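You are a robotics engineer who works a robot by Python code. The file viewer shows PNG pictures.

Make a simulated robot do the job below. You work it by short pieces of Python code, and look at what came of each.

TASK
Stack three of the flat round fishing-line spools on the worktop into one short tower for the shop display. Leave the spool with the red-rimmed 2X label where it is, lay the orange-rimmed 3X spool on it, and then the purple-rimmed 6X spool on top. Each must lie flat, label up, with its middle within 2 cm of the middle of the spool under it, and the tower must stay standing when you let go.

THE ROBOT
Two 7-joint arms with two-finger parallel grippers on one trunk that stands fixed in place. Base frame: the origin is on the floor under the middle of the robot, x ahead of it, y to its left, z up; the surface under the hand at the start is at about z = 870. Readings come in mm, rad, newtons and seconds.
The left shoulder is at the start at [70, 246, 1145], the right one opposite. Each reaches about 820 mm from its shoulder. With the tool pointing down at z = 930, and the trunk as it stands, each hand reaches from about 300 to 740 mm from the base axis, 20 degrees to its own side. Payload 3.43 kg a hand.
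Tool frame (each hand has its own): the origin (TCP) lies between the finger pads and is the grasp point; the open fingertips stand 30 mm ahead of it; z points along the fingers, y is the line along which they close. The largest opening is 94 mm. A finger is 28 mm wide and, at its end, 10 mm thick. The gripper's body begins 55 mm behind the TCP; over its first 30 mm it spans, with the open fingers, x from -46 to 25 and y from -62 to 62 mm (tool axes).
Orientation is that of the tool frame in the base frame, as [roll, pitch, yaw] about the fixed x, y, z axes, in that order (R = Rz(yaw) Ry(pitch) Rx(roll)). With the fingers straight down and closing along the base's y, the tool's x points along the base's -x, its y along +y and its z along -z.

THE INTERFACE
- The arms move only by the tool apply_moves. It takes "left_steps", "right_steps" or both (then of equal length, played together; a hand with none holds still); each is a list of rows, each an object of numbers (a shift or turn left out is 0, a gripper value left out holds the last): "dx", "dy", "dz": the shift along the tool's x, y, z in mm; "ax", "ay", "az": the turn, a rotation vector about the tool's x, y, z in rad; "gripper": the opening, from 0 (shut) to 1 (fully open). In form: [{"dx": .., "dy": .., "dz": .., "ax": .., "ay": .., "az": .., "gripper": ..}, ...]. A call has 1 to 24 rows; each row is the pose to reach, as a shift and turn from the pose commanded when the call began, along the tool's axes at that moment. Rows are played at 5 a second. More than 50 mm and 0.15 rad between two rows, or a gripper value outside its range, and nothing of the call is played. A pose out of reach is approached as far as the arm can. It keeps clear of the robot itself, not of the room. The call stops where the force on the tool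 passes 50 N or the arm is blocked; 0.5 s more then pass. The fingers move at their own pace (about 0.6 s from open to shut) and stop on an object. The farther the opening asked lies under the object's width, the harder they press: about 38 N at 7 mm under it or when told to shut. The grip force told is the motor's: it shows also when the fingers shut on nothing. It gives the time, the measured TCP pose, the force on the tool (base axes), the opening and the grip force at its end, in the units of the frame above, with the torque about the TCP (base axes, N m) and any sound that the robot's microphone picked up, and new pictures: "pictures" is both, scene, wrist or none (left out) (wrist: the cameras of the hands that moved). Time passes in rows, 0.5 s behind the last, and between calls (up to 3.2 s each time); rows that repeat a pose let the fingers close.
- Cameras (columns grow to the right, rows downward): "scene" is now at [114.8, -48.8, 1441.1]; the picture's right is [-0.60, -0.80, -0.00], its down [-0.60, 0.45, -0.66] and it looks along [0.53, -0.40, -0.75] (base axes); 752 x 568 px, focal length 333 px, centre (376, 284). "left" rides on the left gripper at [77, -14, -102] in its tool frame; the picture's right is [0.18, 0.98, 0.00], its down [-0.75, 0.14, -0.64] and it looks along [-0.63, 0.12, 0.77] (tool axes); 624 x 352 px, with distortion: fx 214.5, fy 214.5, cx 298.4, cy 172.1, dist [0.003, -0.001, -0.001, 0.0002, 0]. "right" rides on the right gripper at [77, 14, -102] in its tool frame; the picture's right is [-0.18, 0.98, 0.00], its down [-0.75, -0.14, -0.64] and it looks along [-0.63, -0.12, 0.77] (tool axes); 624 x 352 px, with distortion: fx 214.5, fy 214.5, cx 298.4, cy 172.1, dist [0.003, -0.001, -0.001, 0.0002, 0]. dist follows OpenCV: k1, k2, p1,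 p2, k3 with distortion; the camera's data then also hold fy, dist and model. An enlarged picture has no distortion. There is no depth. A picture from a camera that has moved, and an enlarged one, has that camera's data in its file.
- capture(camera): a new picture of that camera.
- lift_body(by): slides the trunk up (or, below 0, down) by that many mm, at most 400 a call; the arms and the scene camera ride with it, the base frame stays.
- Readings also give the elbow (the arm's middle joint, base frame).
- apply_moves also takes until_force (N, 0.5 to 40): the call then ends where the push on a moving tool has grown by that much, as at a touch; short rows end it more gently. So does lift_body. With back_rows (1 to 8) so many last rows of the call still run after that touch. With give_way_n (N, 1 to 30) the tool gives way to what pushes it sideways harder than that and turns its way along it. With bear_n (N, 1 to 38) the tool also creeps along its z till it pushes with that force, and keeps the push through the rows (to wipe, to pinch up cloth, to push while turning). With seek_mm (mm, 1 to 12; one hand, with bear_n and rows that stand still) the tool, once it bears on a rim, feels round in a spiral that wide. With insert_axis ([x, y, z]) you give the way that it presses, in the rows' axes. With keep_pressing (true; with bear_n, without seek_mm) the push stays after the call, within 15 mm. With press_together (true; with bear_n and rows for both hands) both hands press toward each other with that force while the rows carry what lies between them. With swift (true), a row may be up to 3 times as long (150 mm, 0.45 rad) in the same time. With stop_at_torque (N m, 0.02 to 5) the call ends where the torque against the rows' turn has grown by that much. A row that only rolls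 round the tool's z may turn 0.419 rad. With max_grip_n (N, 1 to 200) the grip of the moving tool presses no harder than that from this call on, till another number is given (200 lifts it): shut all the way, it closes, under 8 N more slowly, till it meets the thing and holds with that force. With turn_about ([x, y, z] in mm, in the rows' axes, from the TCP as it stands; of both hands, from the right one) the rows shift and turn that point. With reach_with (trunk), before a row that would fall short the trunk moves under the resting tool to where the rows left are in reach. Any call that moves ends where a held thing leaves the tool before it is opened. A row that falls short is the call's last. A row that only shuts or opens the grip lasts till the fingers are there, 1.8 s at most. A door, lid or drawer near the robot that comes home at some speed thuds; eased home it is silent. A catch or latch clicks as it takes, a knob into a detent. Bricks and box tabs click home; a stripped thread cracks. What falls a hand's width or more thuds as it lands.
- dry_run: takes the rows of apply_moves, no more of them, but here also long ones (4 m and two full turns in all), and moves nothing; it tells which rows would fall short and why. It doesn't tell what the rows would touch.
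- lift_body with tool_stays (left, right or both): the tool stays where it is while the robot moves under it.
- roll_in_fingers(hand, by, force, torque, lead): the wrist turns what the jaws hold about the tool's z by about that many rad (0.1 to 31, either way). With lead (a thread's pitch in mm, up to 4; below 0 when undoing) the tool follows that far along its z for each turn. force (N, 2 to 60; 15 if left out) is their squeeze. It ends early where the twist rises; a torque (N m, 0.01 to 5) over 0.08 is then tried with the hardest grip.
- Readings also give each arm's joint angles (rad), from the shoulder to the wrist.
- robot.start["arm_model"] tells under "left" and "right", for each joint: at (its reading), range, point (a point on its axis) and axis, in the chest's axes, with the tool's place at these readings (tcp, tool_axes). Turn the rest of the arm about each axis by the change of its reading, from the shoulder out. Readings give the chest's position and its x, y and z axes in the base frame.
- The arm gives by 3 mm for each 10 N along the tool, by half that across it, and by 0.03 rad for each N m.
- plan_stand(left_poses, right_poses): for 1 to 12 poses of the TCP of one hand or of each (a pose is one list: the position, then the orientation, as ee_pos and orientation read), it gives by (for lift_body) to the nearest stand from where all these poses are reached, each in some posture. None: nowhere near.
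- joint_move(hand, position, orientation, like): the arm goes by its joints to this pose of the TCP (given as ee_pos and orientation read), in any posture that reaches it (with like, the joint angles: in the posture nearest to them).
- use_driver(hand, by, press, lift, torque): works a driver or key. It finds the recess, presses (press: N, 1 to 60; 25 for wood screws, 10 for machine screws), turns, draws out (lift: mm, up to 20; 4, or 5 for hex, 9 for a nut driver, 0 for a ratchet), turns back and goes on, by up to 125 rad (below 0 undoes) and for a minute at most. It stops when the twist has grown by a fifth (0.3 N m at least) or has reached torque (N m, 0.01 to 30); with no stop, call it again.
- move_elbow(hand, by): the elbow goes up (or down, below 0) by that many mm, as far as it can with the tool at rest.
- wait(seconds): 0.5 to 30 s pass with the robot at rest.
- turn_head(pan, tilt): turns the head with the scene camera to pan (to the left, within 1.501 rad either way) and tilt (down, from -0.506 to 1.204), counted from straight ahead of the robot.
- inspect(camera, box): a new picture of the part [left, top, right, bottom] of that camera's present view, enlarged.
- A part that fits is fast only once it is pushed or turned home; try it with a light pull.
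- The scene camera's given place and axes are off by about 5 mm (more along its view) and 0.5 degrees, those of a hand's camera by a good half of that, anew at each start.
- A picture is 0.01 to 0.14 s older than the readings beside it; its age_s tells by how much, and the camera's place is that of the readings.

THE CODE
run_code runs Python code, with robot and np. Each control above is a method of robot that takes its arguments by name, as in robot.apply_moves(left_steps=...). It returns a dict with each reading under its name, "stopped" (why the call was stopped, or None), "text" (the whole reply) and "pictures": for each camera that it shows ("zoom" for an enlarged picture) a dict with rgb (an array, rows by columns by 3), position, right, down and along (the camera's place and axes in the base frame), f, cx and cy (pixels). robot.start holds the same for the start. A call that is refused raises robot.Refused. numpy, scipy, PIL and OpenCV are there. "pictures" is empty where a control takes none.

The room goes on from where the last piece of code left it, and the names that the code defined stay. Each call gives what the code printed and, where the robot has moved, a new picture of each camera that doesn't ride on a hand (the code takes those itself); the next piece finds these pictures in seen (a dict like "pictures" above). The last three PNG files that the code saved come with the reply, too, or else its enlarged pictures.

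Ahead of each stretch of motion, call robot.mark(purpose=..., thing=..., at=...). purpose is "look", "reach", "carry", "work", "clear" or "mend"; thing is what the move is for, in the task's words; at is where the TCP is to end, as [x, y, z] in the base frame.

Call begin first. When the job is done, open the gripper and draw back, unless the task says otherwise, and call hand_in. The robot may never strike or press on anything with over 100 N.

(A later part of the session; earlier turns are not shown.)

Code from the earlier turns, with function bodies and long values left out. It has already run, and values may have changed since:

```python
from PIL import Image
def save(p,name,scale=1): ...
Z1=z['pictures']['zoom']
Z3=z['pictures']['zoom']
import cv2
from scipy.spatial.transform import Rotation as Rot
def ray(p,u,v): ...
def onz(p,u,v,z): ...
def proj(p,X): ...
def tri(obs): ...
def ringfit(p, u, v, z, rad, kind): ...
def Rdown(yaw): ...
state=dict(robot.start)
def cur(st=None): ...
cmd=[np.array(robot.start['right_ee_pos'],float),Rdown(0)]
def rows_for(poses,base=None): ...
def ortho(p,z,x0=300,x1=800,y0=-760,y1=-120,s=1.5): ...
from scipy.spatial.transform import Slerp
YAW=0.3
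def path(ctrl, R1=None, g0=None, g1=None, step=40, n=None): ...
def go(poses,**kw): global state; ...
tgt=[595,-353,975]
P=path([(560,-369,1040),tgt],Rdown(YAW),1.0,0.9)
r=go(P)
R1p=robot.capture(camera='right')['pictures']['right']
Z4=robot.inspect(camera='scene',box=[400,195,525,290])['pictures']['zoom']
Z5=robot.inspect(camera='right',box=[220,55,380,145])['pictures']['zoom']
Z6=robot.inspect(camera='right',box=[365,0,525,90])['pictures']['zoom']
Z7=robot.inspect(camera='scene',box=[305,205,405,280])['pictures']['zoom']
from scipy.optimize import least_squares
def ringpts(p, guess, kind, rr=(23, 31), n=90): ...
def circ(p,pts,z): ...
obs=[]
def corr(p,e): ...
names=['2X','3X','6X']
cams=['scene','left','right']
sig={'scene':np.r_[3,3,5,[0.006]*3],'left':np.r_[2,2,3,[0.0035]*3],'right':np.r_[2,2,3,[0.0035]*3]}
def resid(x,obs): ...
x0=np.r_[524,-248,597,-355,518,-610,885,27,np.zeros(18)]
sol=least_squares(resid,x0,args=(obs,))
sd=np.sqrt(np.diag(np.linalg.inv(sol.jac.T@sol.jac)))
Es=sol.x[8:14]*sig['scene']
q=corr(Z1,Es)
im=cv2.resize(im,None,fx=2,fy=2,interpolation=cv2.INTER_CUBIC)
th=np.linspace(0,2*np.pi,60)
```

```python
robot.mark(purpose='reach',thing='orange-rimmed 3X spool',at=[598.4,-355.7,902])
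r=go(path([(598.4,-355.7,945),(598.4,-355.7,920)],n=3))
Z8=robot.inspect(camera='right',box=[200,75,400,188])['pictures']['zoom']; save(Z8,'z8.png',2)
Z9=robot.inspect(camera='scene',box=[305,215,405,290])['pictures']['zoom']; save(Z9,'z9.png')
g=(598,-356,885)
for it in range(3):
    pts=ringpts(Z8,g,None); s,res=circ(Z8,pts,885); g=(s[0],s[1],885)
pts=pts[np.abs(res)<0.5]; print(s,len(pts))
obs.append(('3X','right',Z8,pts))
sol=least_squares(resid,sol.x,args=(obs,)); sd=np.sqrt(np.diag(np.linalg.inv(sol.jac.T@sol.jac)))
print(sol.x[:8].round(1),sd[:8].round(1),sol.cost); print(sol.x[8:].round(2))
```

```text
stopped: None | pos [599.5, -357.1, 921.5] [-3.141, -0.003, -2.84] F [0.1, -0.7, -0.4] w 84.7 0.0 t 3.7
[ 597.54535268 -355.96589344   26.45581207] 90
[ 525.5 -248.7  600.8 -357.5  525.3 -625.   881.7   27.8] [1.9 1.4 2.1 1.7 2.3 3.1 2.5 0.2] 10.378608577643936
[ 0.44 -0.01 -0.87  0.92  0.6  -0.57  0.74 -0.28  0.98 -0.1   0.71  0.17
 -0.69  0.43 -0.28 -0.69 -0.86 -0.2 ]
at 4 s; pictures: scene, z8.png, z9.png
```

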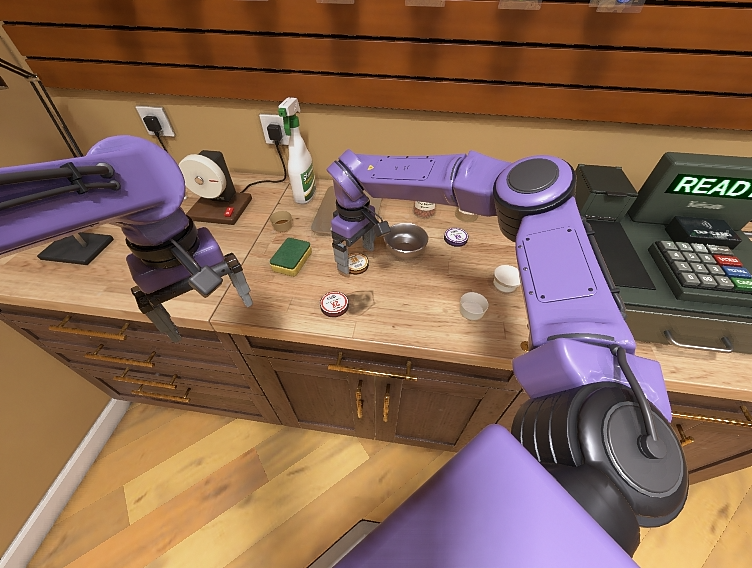

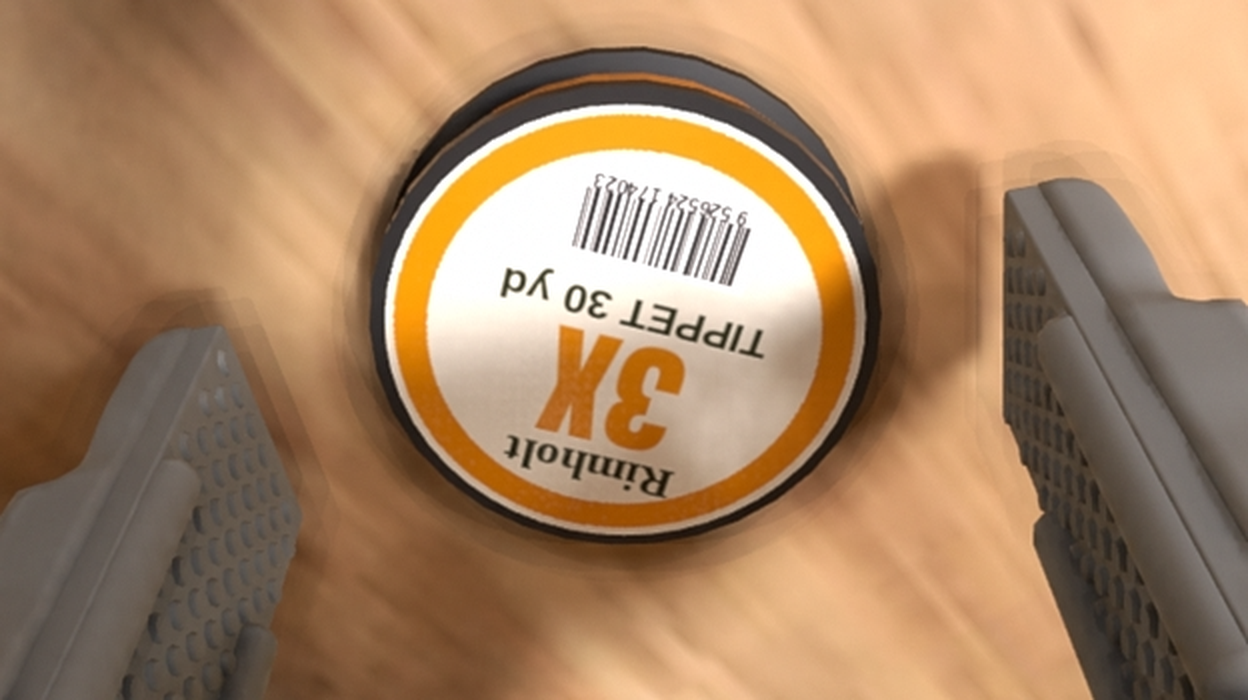

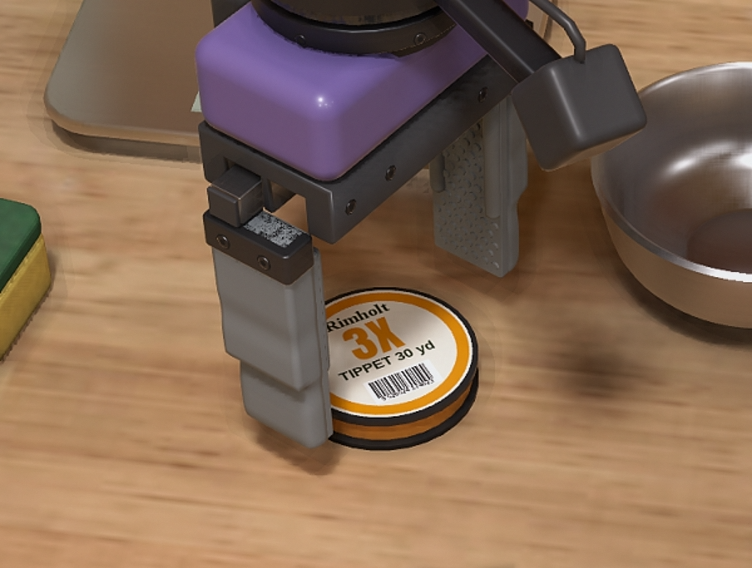

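```python
rr=robot.inspect(camera='right',box=[200,75,400,188]); print(rr['text'])
Z8b=rr['pictures']['zoom']
print({k:v for k,v in Z8.items() if k!='rgb'});print({k:v for k,v in Z8b.items() if k!='rgb'})
g=(598,-356,885)
for it in range(3):
    pts=ringpts(Z8b,g,None); s,res=circ(Z8b,pts,885); g=(s[0],s[1],885)
print(s,len(pts),np.abs(res).max())
obs[-1]=('3X','right',Z8b,pts[np.abs(res)<0.5])
sol=least_squares(resid,sol.x,args=(obs,)); sd=np.sqrt(np.diag(np.linalg.inv(sol.jac.T@sol.jac)))
print(sol.x[:8].round(1),sd[:8].round(1),sol.cost); print(sol.x[8:].round(2))
```

```text
3.10 times; it has an f, cx and cy of its own
{'position': array([ 522.7, -365.5, 1022.1]), 'right': array([-0.1152,  0.9933, -0.002 ]), 'down': array([0.7629, 0.0898, 0.6402]), 'along': array([ 0.6361,  0.0722, -0.7683]), 'f': 665.5, 'cx': 307.0, 'cy': 300.7, 'age_s': 0.14}
{'position': array([ 522.7, -365.5, 1022.1]), 'right': array([-0.1152,  0.9933, -0.002 ]), 'down': array([0.7629, 0.0898, 0.6402]), 'along': array([ 0.6361,  0.0722, -0.7683]), 'f': 665.5, 'cx': 307.0, 'cy': 300.7, 'age_s': 0.14}
[ 597.53461268 -355.96729612   26.46326429] 90 0.1167811783554562
[ 525.5 -248.7  600.8 -357.5  525.3 -625.   881.7   27.8] [1.9 1.4 2.1 1.7 2.3 3.1 2.5 0.2] 10.22631166117638
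[ 0.44 -0.01 -0.88  0.91  0.6  -0.57  0.74 -0.28  0.98 -0.1   0.71  0.18
 -0.69  0.43 -0.28 -0.67 -0.85 -0.2 ]
at 4 s; pictures: 025_zoom.png
```

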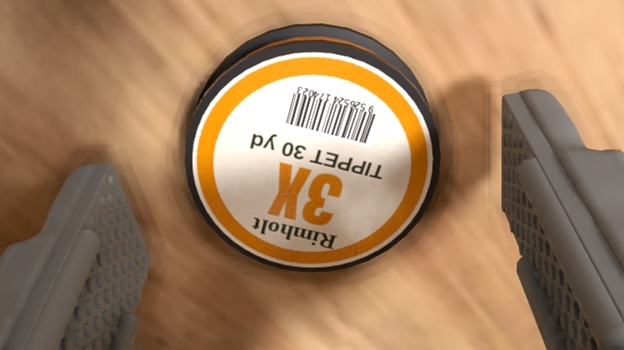

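```python
robot.mark(purpose='reach',thing='orange-rimmed 3X spool',at=[598.2,-356,901.5])
r=go([((598.2,-356,z),cmd[1],None) for z in (915,910,905.5,901.5)],until_force=4)
if r['stopped']:
    print(r['text'])
else:
    r=go([(cmd[0],cmd[1],0.5)],max_grip_n=20)
    print(r['text'])
Z10=robot.inspect(camera='right',box=[200,75,400,188])['pictures']['zoom']; save(Z10,'z10.png',2)
Z11=robot.inspect(camera='scene',box=[320,230,390,283])['pictures']['zoom']; save(Z11,'z11.png')
```

```text
stopped: None | pos [599.6, -357.5, 900.4] [-3.139, -0.001, -2.842] F [0.8, 0.6, 0.8] w 84.7 0.1 t 5.0
stopped: None | pos [600.6, -359.5, 901.1] [-3.139, -0.001, -2.842] F [-0.3, -0.1, 0.4] w 60.7 17.7 t 6.3
t: 6.3
left_ee_pos: [489.3, -31.9, 1075.8]
left_orientation: [-3.141, 0.0, -3.142]
left_force: [0.8, -0.2, -0.2]
left_mean force: [-0.04, 0.05, 0.26]
left_torque: [0.02, -0.03, 0.03]
left_grip_width: 94.2
left_grasp_force: 0.0
left_joint angles: [2.525, -0.14, 0.7, 1.398, 0.091, -1.412, 1.182]
left_elbow: [252.5, 186.7, 1364.4]
right_ee_pos: [600.6, -359.5, 901.1]
right_orientation: [-3.139, -0.001, -2.842]
right_force: [-0.3, -0.1, 0.4]
right_mean force: [0.0, -0.04, 0.17]
right_torque: [-0.03, 0.0, 0.0]
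right_grip_width: 60.7
right_grasp_force: 17.7
right_joint angles: [1.838, 0.794, 0.967, 1.236, 1.459, 1.492, 2.744]
right_elbow: [288.9, -436.7, 1184.3]
right joints allow a turn about the tool's z of: [0.175, -5.76]
trunk travel left (down, up): [-725.0, 115.0]
chest position: [0.5, 0.2, 1144.8]
chest axes: [[1.0, 0.0, -0.0001], [0.0, 1.0, 0.0001], [0.0001, -0.0001, 1.0]]
head pan, tilt: [-0.644, 0.845]
at 6 s; pictures: scene, z10.png, z11.png
```

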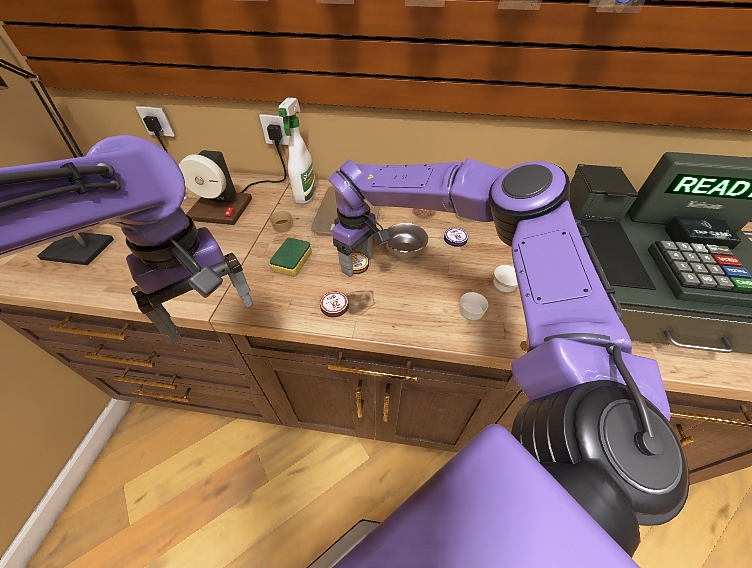

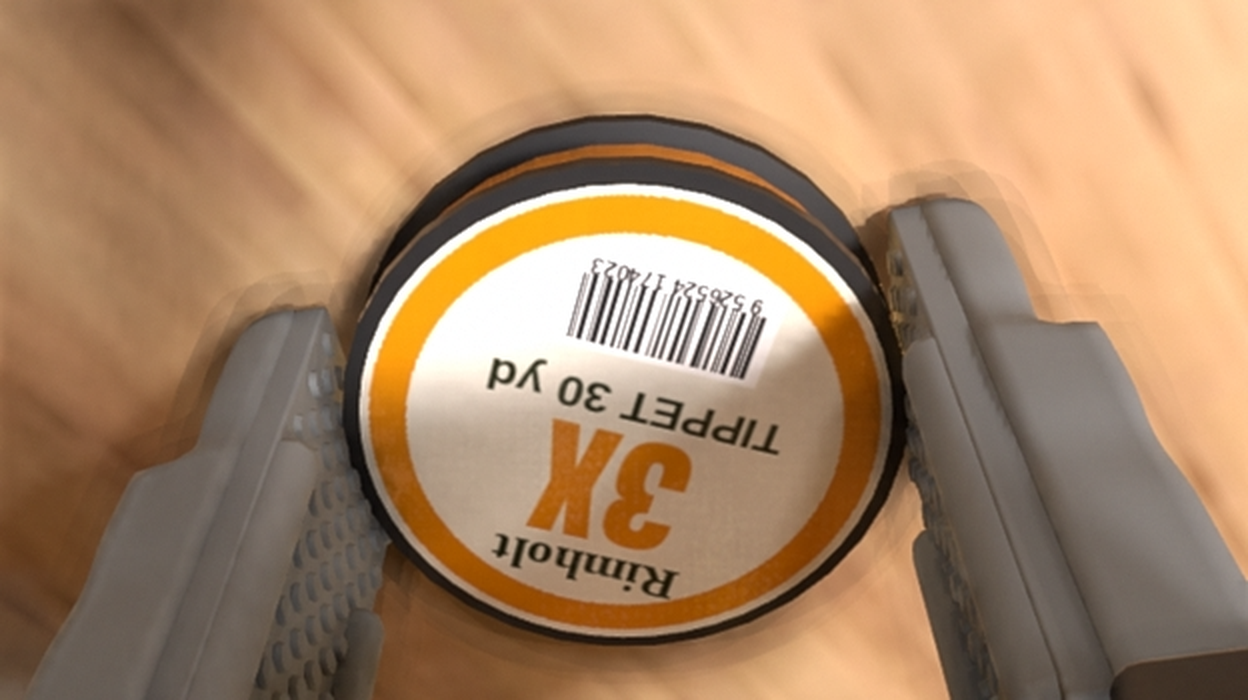

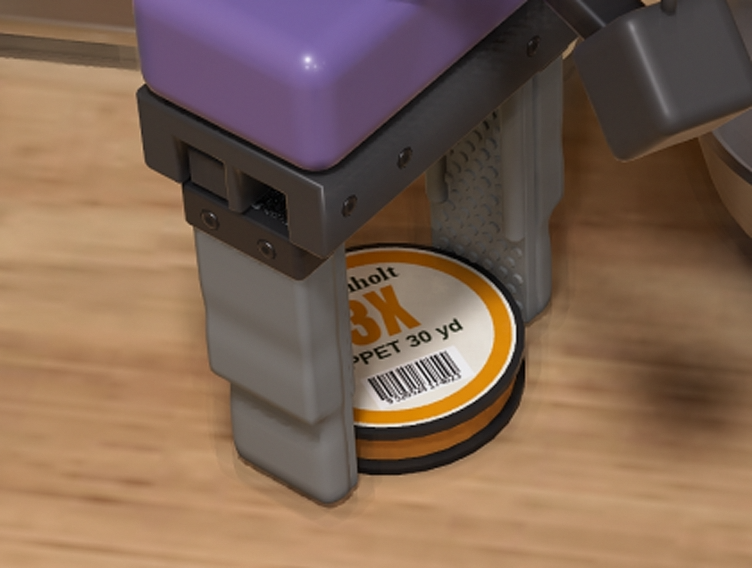

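```python
def fitring(p,g,z,it=4):
    g=(g[0],g[1],z)
    for _ in range(it):
        pts=ringpts(p,g,None); s,res=circ(p,pts,z); g=(s[0],s[1],z)
    return s,pts[np.abs(res)<0.5]
s,_=fitring(Z10,(599,-358),883); print('3X in hand cam',s,Z10['position'])
s,_=fitring(Z11,(596,-350),883); print('3X scene',s,len(_))
s,_=fitring(Z1,(596,-350),883); print('3X scene before',s)
s,_=fitring(Z1,(523,-243),883); print('2X scene before',s)
cmd[0]=np.array([600.1,-358.5,900.8])
tgt=[525,-249.5,926]
robot.mark(purpose='carry',thing='orange-rimmed 3X spool',at=[525,-249.5,914])
P=path([(600,-358.5,965),(525,-249.5,975),tgt],step=28)
print(len(P),[p[0].round().tolist() for p in P])
r=go(P)
Z12=robot.inspect(camera='right',box=[200,60,400,188])['pictures']['zoom']; save(Z12,'z12.png',2)
Z13=robot.inspect(camera='scene',box=[298,265,368,323])['pictures']['zoom']; save(Z13,'z13.png')
Z14=robot.inspect(camera='left',box=[70,20,190,110])['pictures']['zoom']; save(Z14,'z14.png',2)
```

```text
3X in hand cam [ 600.5238272  -357.51440786   27.34231357] [ 522.8 -367.2 1004.3]
3X scene [ 596.67273754 -351.25508242   27.39494142] 54
3X scene before [ 596.49173173 -350.05646703   27.44719926]
2X scene before [ 522.96290123 -243.08361145   27.48175018]
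9 [[599.0, -357.0, 913.0], [595.0, -350.0, 928.0], [585.0, -337.0, 942.0], [573.0, -319.0, 952.0], [559.0, -299.0, 957.0], [545.0, -279.0, 956.0], [534.0, -262.0, 949.0], [527.0, -252.0, 938.0], [525.0, -250.0, 926.0]]
stopped: None | pos [522.7, -246.8, 925.7] [3.138, 0.001, -2.839] F [0.3, 0.3, 0.0] w 60.7 16.5 t 9.4
at 9 s; pictures: scene, z12.png, z13.png, z14.png
```

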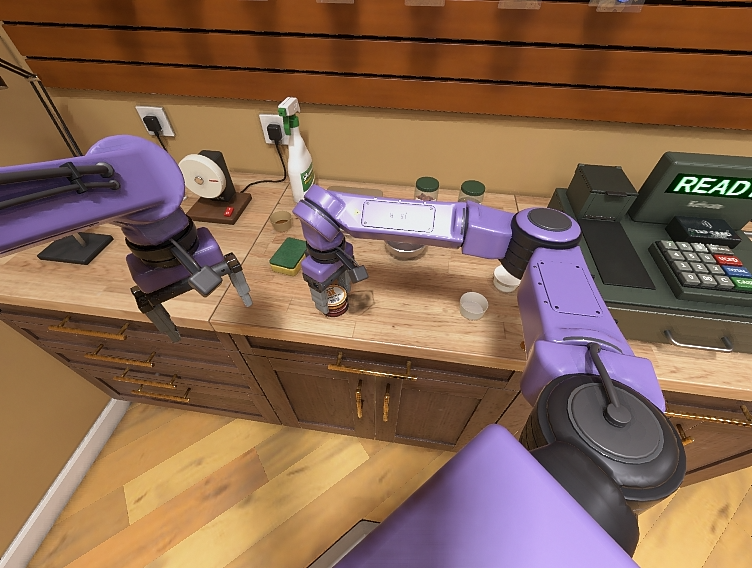

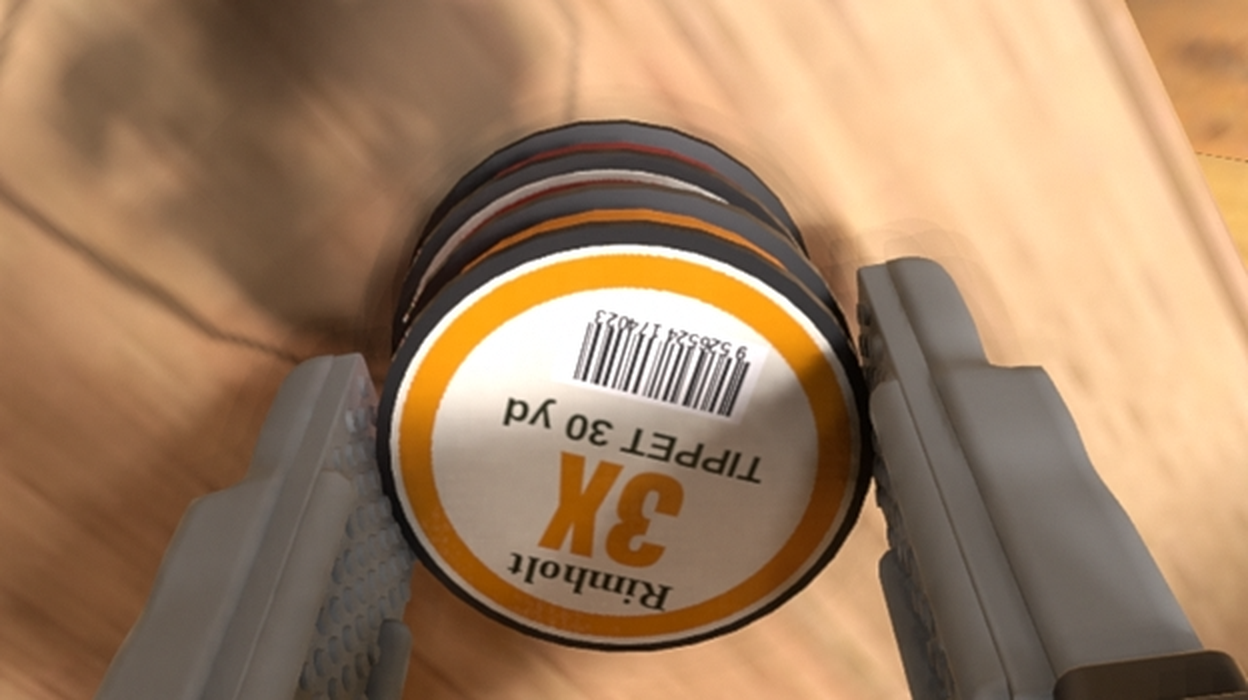

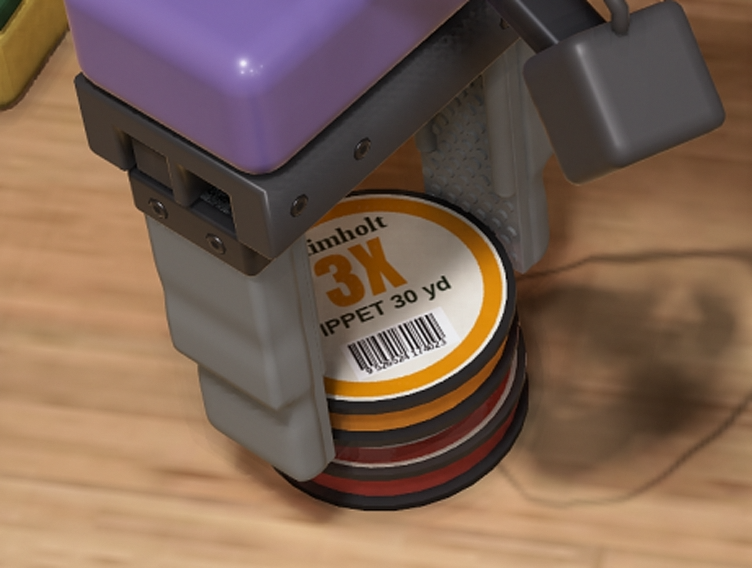

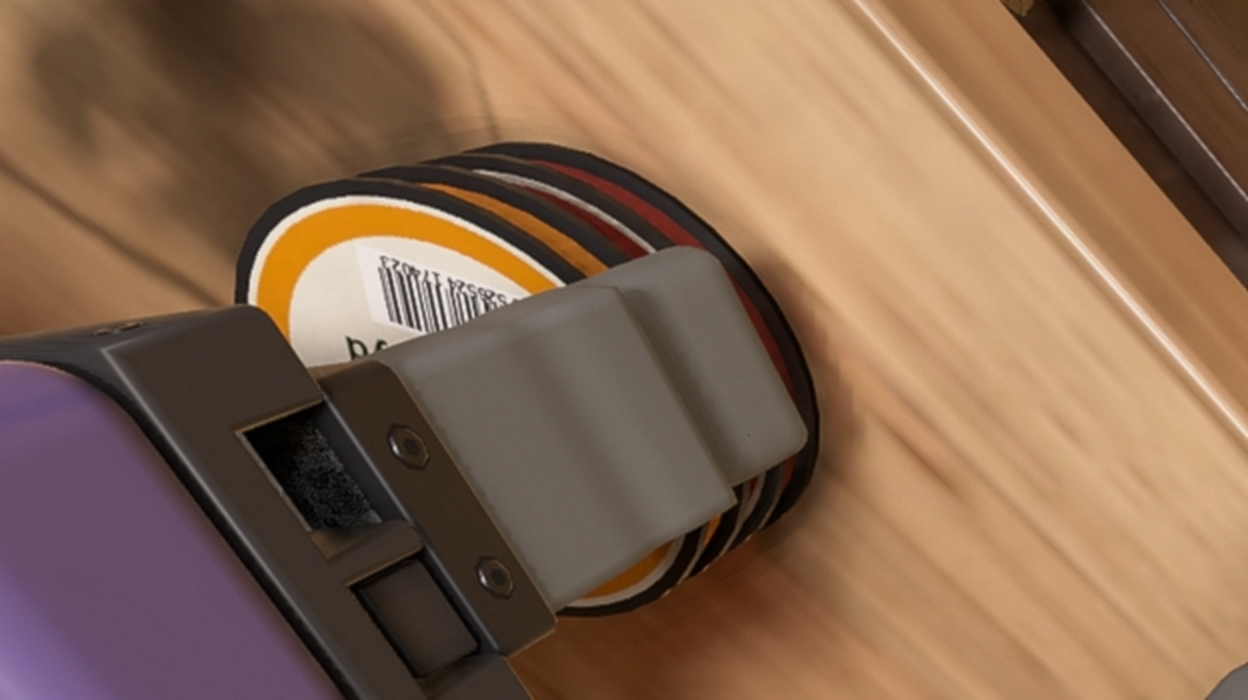

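```python
for z in (906,908,910):
    s,_=fitring(Z13,onz(Z13,395,298,z),z); print(z,'3X scene',s.round(2),len(_))
    s,_=fitring(Z14,(523,-250),z); print(z,'3X left',s.round(2),len(_))
print('2X scene',fitring(Z1,(523,-243),883)[0],'2X left',fitring(Z3,(524,-252),883)[0])
```

```text
906 3X scene [ 523.04 -242.54   27.36] 55
906 3X left [ 524.96 -252.77   28.5 ] 32
908 3X scene [ 521.51 -241.82   27.26] 55
908 3X left [ 524.02 -251.23   28.21] 32
910 3X scene [ 519.98 -241.09   27.16] 55
910 3X left [ 523.18 -249.72   28.  ] 34
2X scene [ 522.96290123 -243.08361145   27.48175018] 2X left [ 524.79975936 -252.44718804   28.02956352]
at 9 s; pictures: none, as the robot has not moved
```

```python
robot.mark(purpose='carry',thing='orange-rimmed 3X spool',at=[524.5,-248.5,914])
x,y=cmd[0][0]+1.2,cmd[0][1]-1.3
r=go([((x,y,z),cmd[1],None) for z in (922,918.5,916,914.5,913,911.5,910)],until_force=2.5)
print(r['text'])
Z15=robot.inspect(camera='scene',box=[298,265,368,323])['pictures']['zoom']; save(Z15,'z15.png')
Z16=robot.inspect(camera='left',box=[70,20,190,110])['pictures']['zoom']; save(Z16,'z16.png',2)
print(fitring(Z15,(523,-243),896)[0])
```

```text
stopped: stopped in row 7 (right hand): the force on the tool changed by as much as was asked; the commanded pose now lies on the row's line, as far along as the tool got | pos [525.7, -249.1, 913.5] [3.139, 0.001, -2.839] F [-0.4, -1.1, 0.8] w 60.7 17.1 t 11.3
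t: 11.3
left_ee_pos: [489.3, -31.9, 1075.7]
left_orientation: [-3.141, 0.0, -3.142]
left_force: [-0.4, -0.9, 0.4]
left_torque: [-0.03, 0.01, -0.02]
left_grip_width: 94.2
left_grasp_force: 0.0
left_joint angles: [2.525, -0.14, 0.7, 1.396, 0.091, -1.414, 1.182]
left_elbow: [252.5, 186.7, 1364.4]
right_ee_pos: [525.7, -249.1, 913.5]
right_orientation: [3.139, 0.001, -2.839]
right_force: [-0.4, -1.1, 0.8]
right_torque: [0.0, 0.03, 0.05]
right_grip_width: 60.7
right_grasp_force: 17.1
right_joint angles: [1.412, 0.93, 1.662, 1.705, 0.874, 1.874, 3.014]
right_elbow: [266.0, -458.5, 1114.8]
right joints allow a turn about the tool's z of: [0.0, -6.109]
trunk travel left (down, up): [-724.0, 116.0]
chest position: [0.1, 1.0, 1143.7]
chest axes: [[1.0, 0.0, -0.0001], [0.0, 1.0, 0.0001], [0.0001, -0.0001, 1.0]]
head pan, tilt: [-0.644, 0.845]
stopped in row 7 (right hand): the force on the tool changed by as much as was asked; the commanded pose now lies on the row's line, as far along as the tool got
[ 524.2380911  -243.23782283   27.29771178]
at 11 s; pictures: scene, z15.png, z16.png
```

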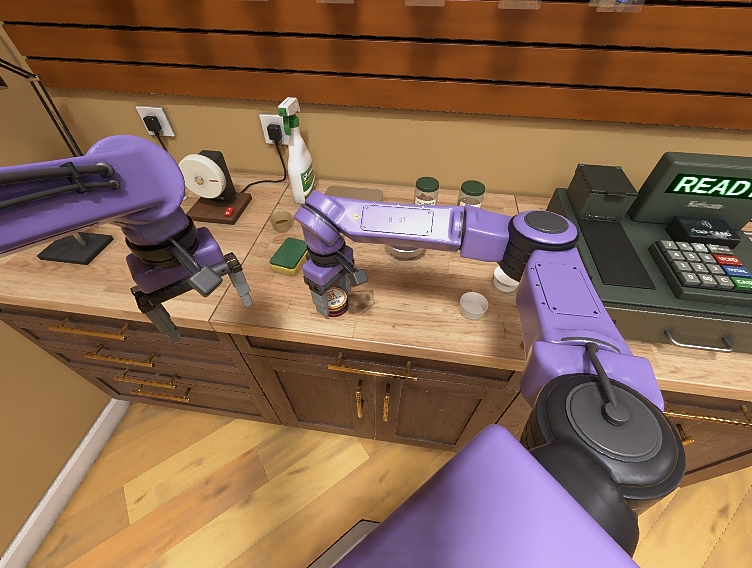

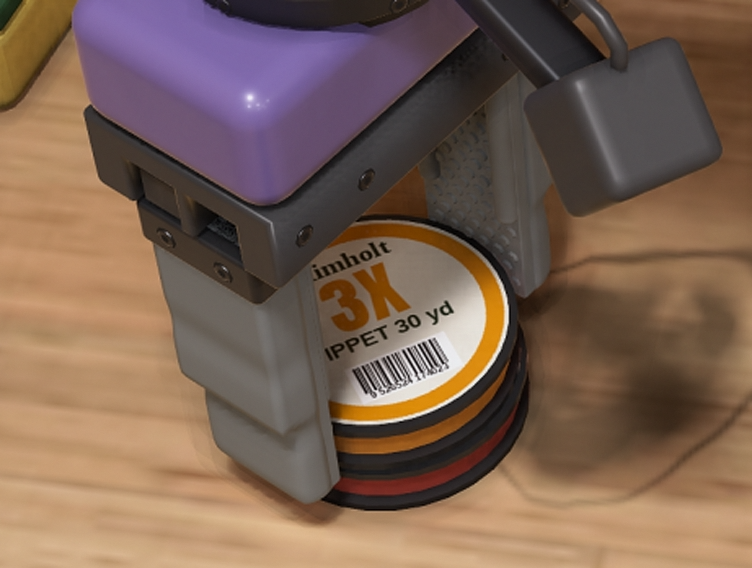

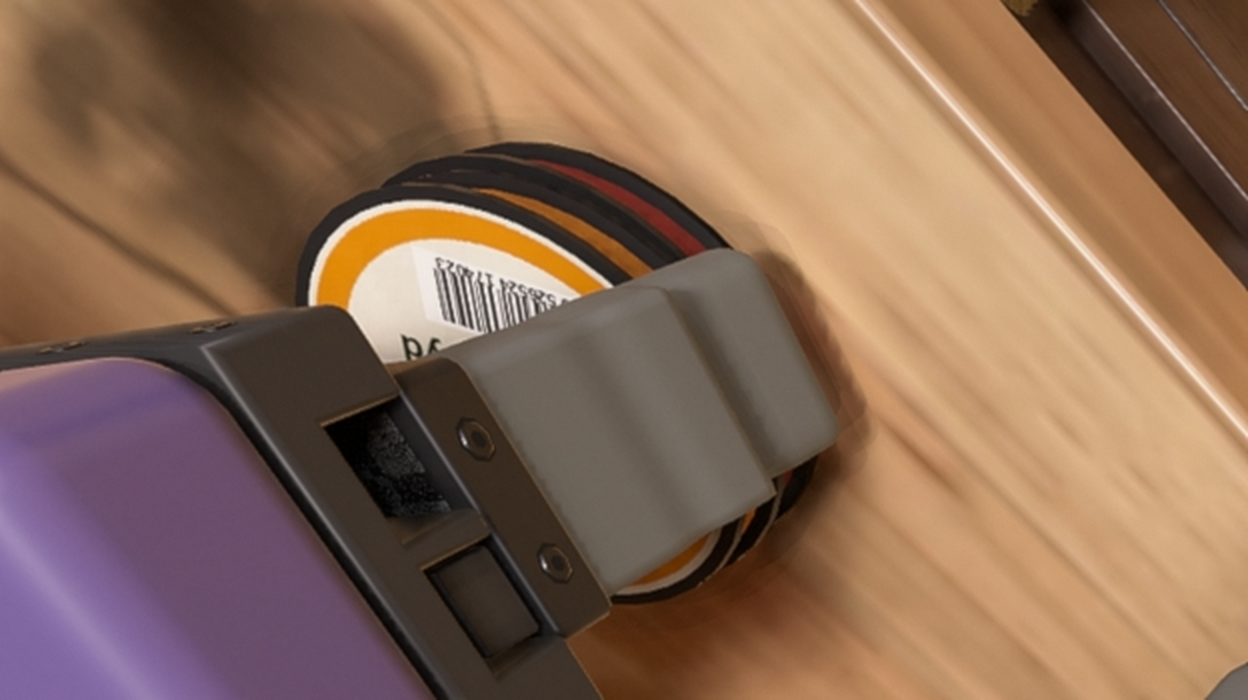

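```python
Z17=robot.inspect(camera='scene',box=[380,165,510,263])['pictures']['zoom']; save(Z17,'z17.png')
Es=sol.x[8:14]*sig['scene']
q=corr(Z4,Es)
Image.fromarray(ortho(q,870,x0=400,x1=720,y0=-820,y1=-420,s=2.2)).save('o.png')
print(fitring(q,(525,-624),883)[0], fitring(corr(Z1,Es),(600,-357),883)[0])
```

```text
[ 524.28964134 -623.61103703   27.77871231] [ 599.5975724  -356.72289165   27.8189817 ]
at 11 s; pictures: z17.png, o.png
```

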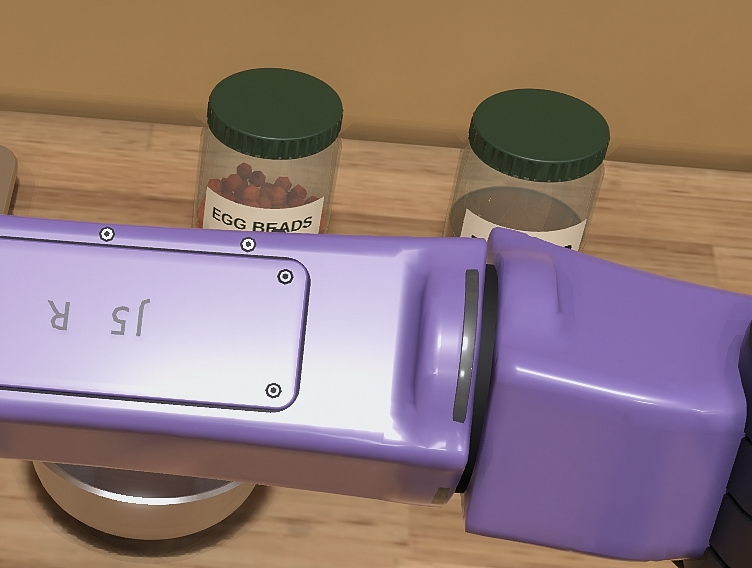

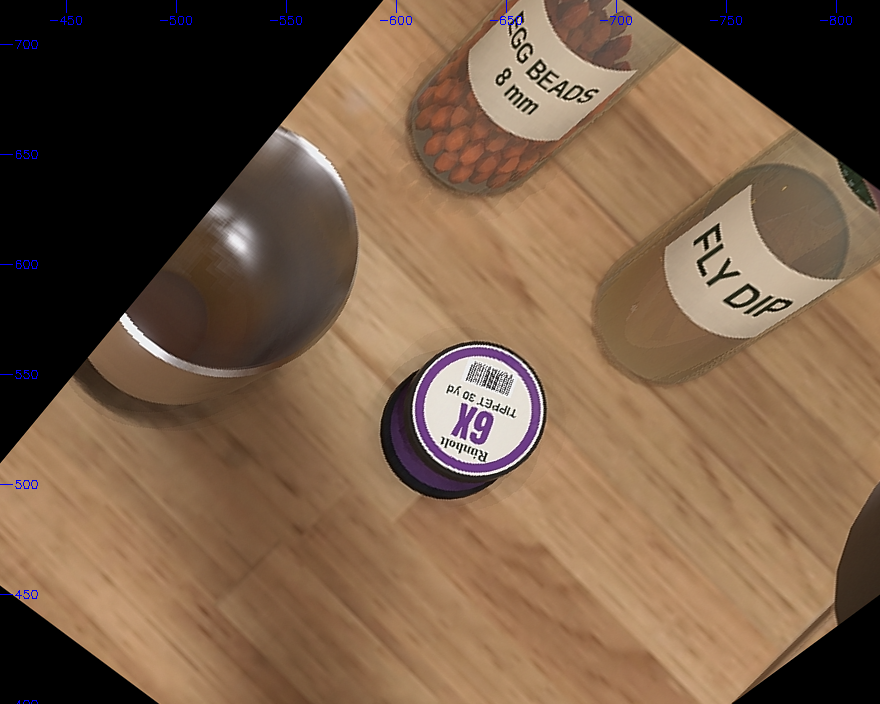

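```python
p=cmd[0].copy(); Rm=Rdown(YAW); cmd[1]=Rm
robot.mark(purpose='clear',thing='orange-rimmed 3X spool',at=[p[0],p[1],950])
r=go([(p,Rm,0.85),(p,Rm,0.85),(p+[0,0,4],Rm,0.85),(p+[0,0,18],Rm,0.85),(p+[0,0,36],Rm,0.85)])
cmd[0]=0.5*(cmd[0]+cur()[0])
YAW=0.5
tgt=[523.5,-622,955]
P=path([(520,-270,1020),(505,-450,1010),(520,-622,1030),tgt],Rdown(YAW),step=45)
print(len(P),[p[0].round().tolist() for p in P])
d=robot.dry_run(right_steps=rows_for(P)); print(d['text'])
if 'every row' in d['text']:
    robot.mark(purpose='reach',thing='purple-rimmed 6X spool',at=[524,-623,901.5])
    r=go(P)
    R2=robot.capture(camera='right')['pictures']['right']; save(R2,'r2.png',2)
    Z18=robot.inspect(camera='right',box=[200,60,400,173])['pictures']['zoom']; save(Z18,'z18.png',2)
    Z19=robot.inspect(camera='scene',box=[298,265,368,323])['pictures']['zoom']; save(Z19,'z19.png')
    print(fitring(Z18,(524,-623),883)[0],Z18['position'])
    print(fitring(Z19,(523,-243),896)[0])
```

```text
stopped: None | pos [523.9, -245.5, 950.7] [3.138, 0.001, -2.839] F [0.4, 0.0, 0.8] w 79.5 0.1 t 13.2
13 [[523.0, -257.0, 966.0], [521.0, -277.0, 981.0], [519.0, -305.0, 992.0], [517.0, -339.0, 1000.0], [516.0, -377.0, 1006.0], [515.0, -417.0, 1009.0], [515.0, -458.0, 1011.0], [515.0, -499.0, 1010.0], [516.0, -537.0, 1007.0], [518.0, -571.0, 1000.0], [520.0, -599.0, 990.0], [522.0, -617.0, 973.0], [524.0, -622.0, 955.0]]
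every row is in reach
stopped: None | pos [519.6, -624.1, 955.1] [3.141, 0.0, -2.636] F [0.2, 0.4, 0.0] w 79.5 0.1 t 16.3
[ 524.4437637  -623.41823311   27.20777234] [ 447.4 -648.2 1057.6]
[ 524.20118337 -242.62205669   27.48752498]
at 16 s; pictures: scene, r2.png, z18.png, z19.png
```

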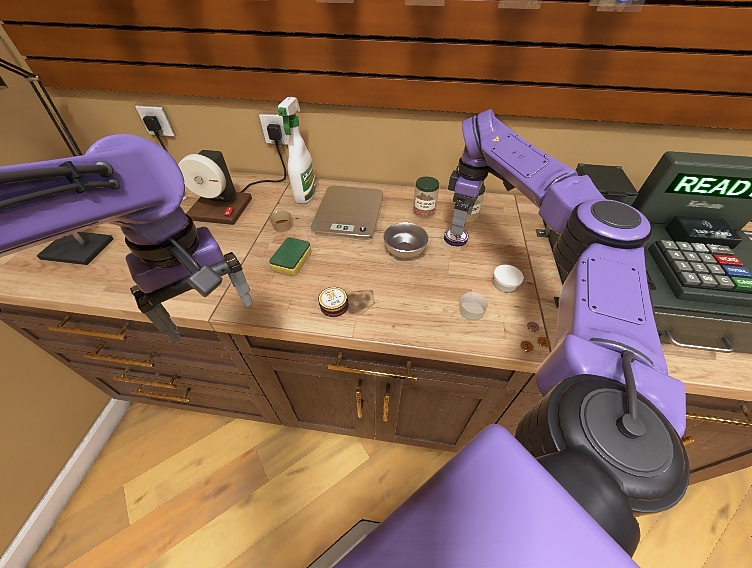

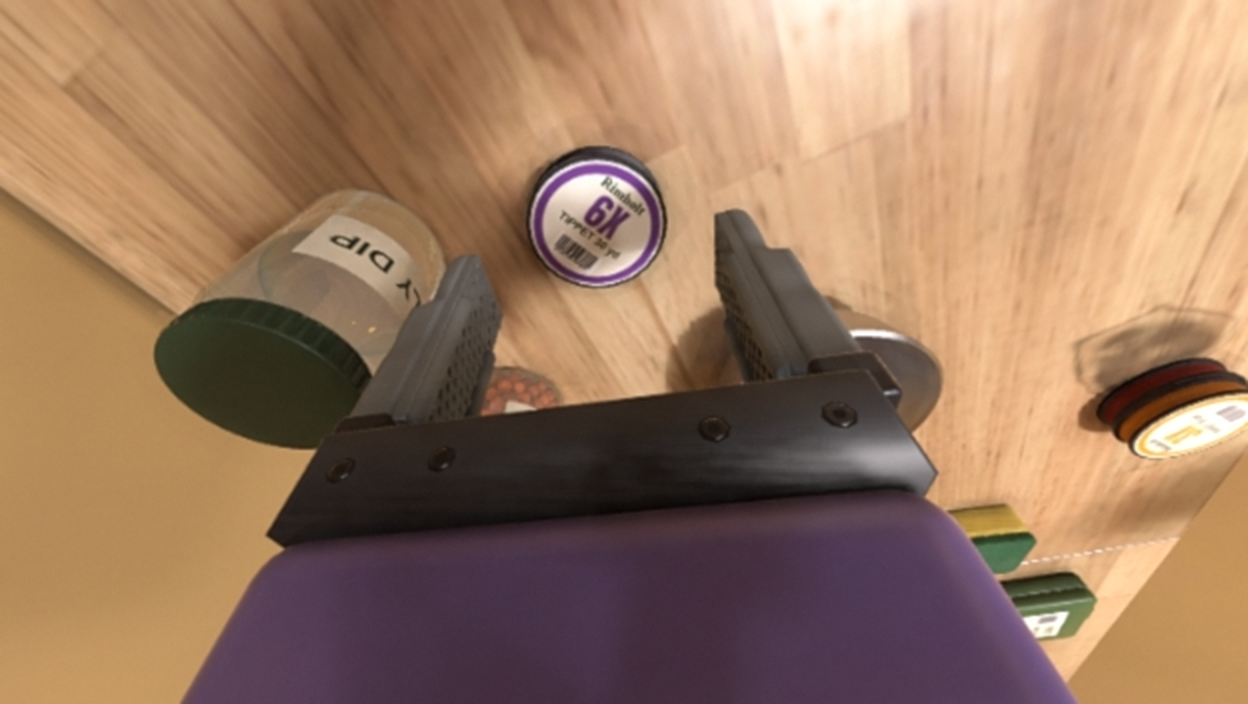

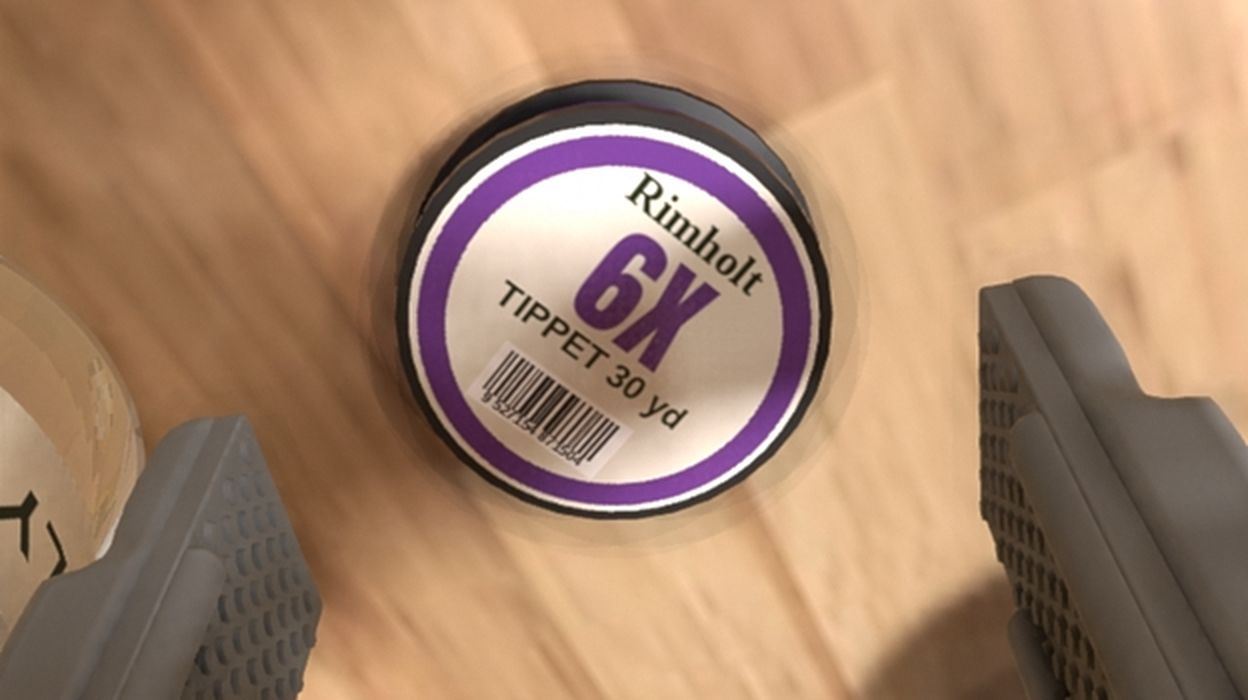

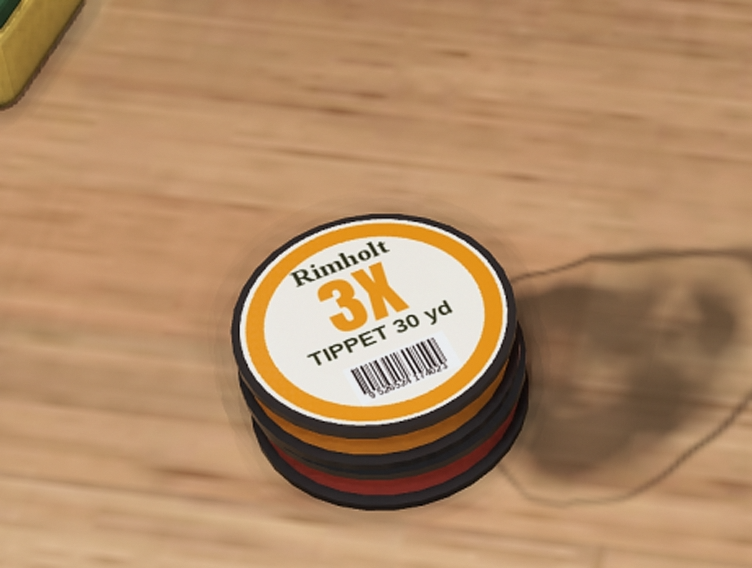

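```python
J,e=tri([(R2,133,191),(corr(Z17,Es),539,122)]); print('jar lid',J.round(1),e)
f=np.array([np.cos(YAW),np.sin(YAW)]); l=np.array([-np.sin(YAW),np.cos(YAW)])
dj=J[:2]-[524.4,-623.4]; print('fwd,left',dj@f,dj@l)
if -(dj@l)-32-62>8:
    cmd[0]=np.array([521.3,-623.7,955.3])
    robot.mark(purpose='reach',thing='purple-rimmed 6X spool',at=[524.2,-623.3,901.5])
    P=path([(524.2,-623.3,935),(524.2,-623.3,901.6)],n=5)
    r=go(P)
    if not r['stopped'] and abs(r['right_force'][2])<5:
        r=go([(cmd[0],cmd[1],0.5)],max_grip_n=20)
    Z20=robot.inspect(camera='right',box=[200,75,400,188])['pictures']['zoom']; save(Z20,'z20.png',2)
    Z21=robot.inspect(camera='scene',box=[420,195,500,255])['pictures']['zoom']; save(Z21,'z21.png')
    print(fitring(Z20,(524,-623),883)[0],Z20['position'])
```

```text
jar lid [ 577.2 -720.8  960.8] [np.float64(3.171045228545326), np.float64(3.171045228545314)]
fwd,left -0.32254917857571713 -110.77041033649867
stopped: None | pos [525.7, -624.5, 903.7] [3.139, -0.001, -2.638] F [-0.1, -0.4, 0.0] w 79.5 0.1 t 17.7
stopped: None | pos [525.6, -624.2, 903.8] [3.139, 0.0, -2.638] F [-0.5, -0.3, 0.7] w 60.9 18.6 t 19.1
[ 524.08440274 -622.87652954   26.99204979] [ 451.9 -647.5 1005.5]
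at 19 s; pictures: scene, z20.png, z21.png
```

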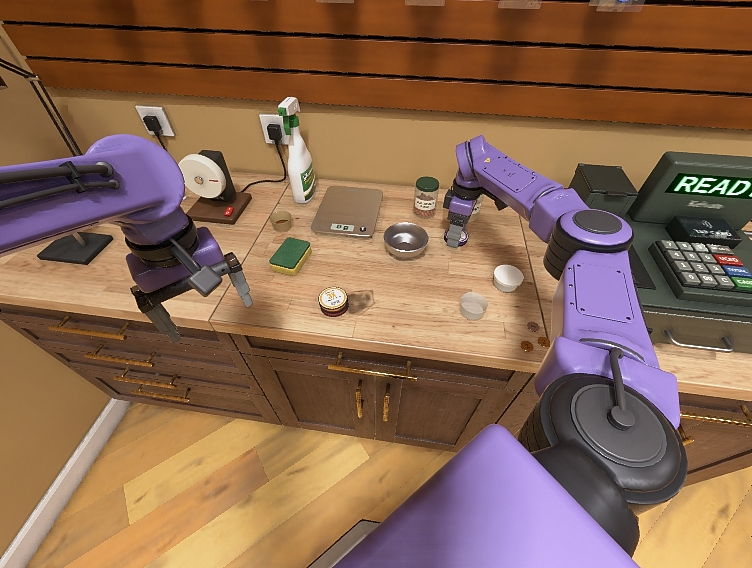

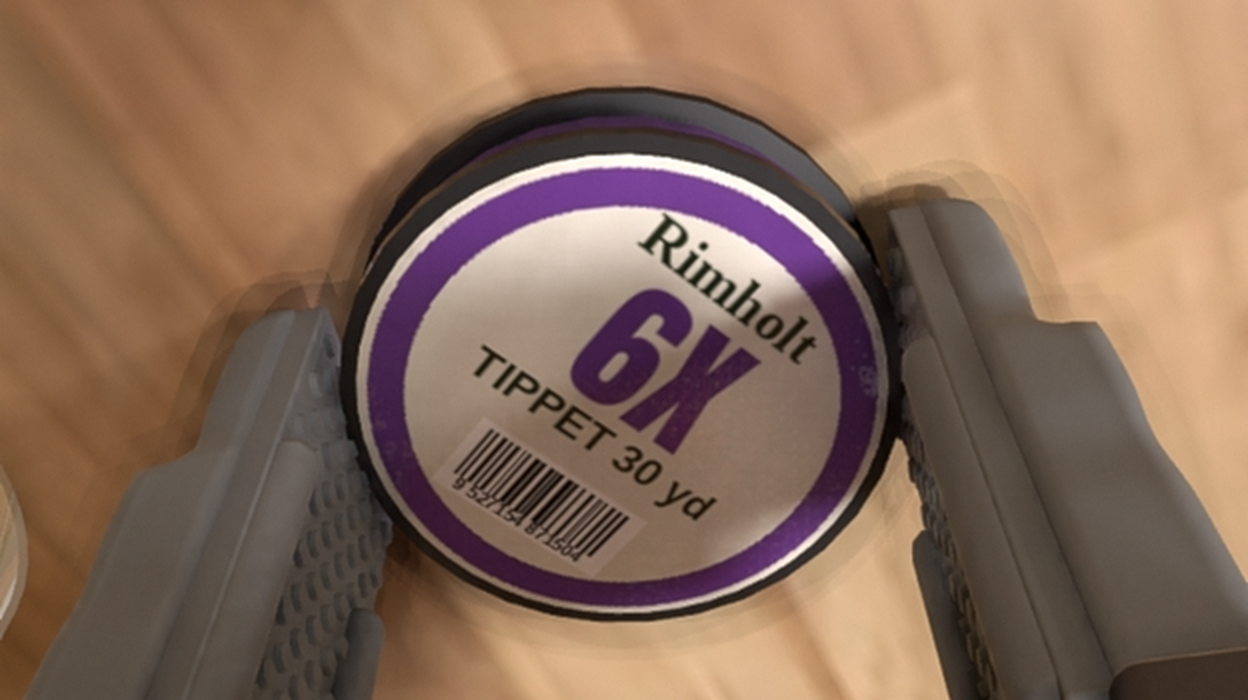

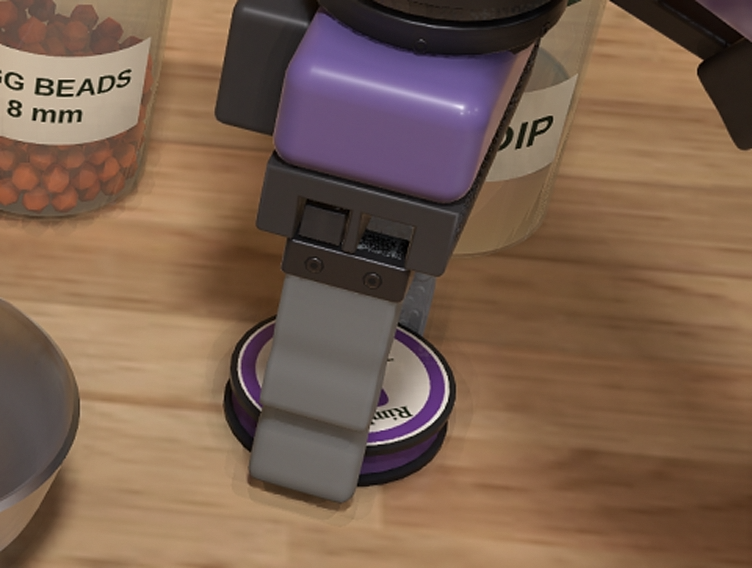

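```python
cmd[0]=np.array([525.8,-623.8,903.6])
tgt=[526.5,-248.5,942]
P=path([(523,-622,1040),(495,-450,1010),(526.5,-248.5,1030),tgt],step=42)
print(len(P),[p[0].round().tolist() for p in P])
d=robot.dry_run(right_steps=rows_for(P)); print(d['text'])
if 'every row' in d['text']:
    robot.mark(purpose='carry',thing='purple-rimmed 6X spool',at=[526.5,-248.5,930])
    r=go(P)
    Z22=robot.inspect(camera='right',box=[200,60,400,188])['pictures']['zoom']; save(Z22,'z22.png',2)
    Z23=robot.inspect(camera='scene',box=[298,265,368,323])['pictures']['zoom']; save(Z23,'z23.png')
    Z24=robot.inspect(camera='left',box=[70,20,190,110])['pictures']['zoom']; save(Z24,'z24.png',2)
    zt=883+r['right_ee_pos'][2]-903.6
    for z in (zt-2,zt,zt+2):
        print(round(z,1),fitring(Z23,(524,-243),z)[0].round(2),fitring(Z24,(525,-252),z)[0].round(2))
```

```text
15 [[525.0, -622.0, 921.0], [524.0, -616.0, 943.0], [522.0, -601.0, 966.0], [519.0, -576.0, 985.0], [516.0, -544.0, 998.0], [515.0, -508.0, 1006.0], [514.0, -469.0, 1010.0], [514.0, -430.0, 1012.0], [515.0, -391.0, 1010.0], [517.0, -354.0, 1007.0], [519.0, -319.0, 1000.0], [522.0, -289.0, 991.0], [524.0, -266.0, 977.0], [526.0, -252.0, 959.0], [526.0, -248.0, 942.0]]
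every row is in reach
stopped: None | pos [529.8, -245.1, 940.5] [3.139, -0.001, -2.638] F [0.7, -0.5, 1.1] w 60.9 18.3 t 22.5
917.9 [ 529.14 -242.93   27.35] [ 528.51 -254.27   26.35]
919.9 [ 527.59 -242.18   27.28] [ 527.66 -252.73   26.17]
921.9 [ 525.98 -241.44   27.15] [ 526.73 -251.05   25.98]
at 22 s; pictures: scene, z22.png, z23.png, z24.png
```

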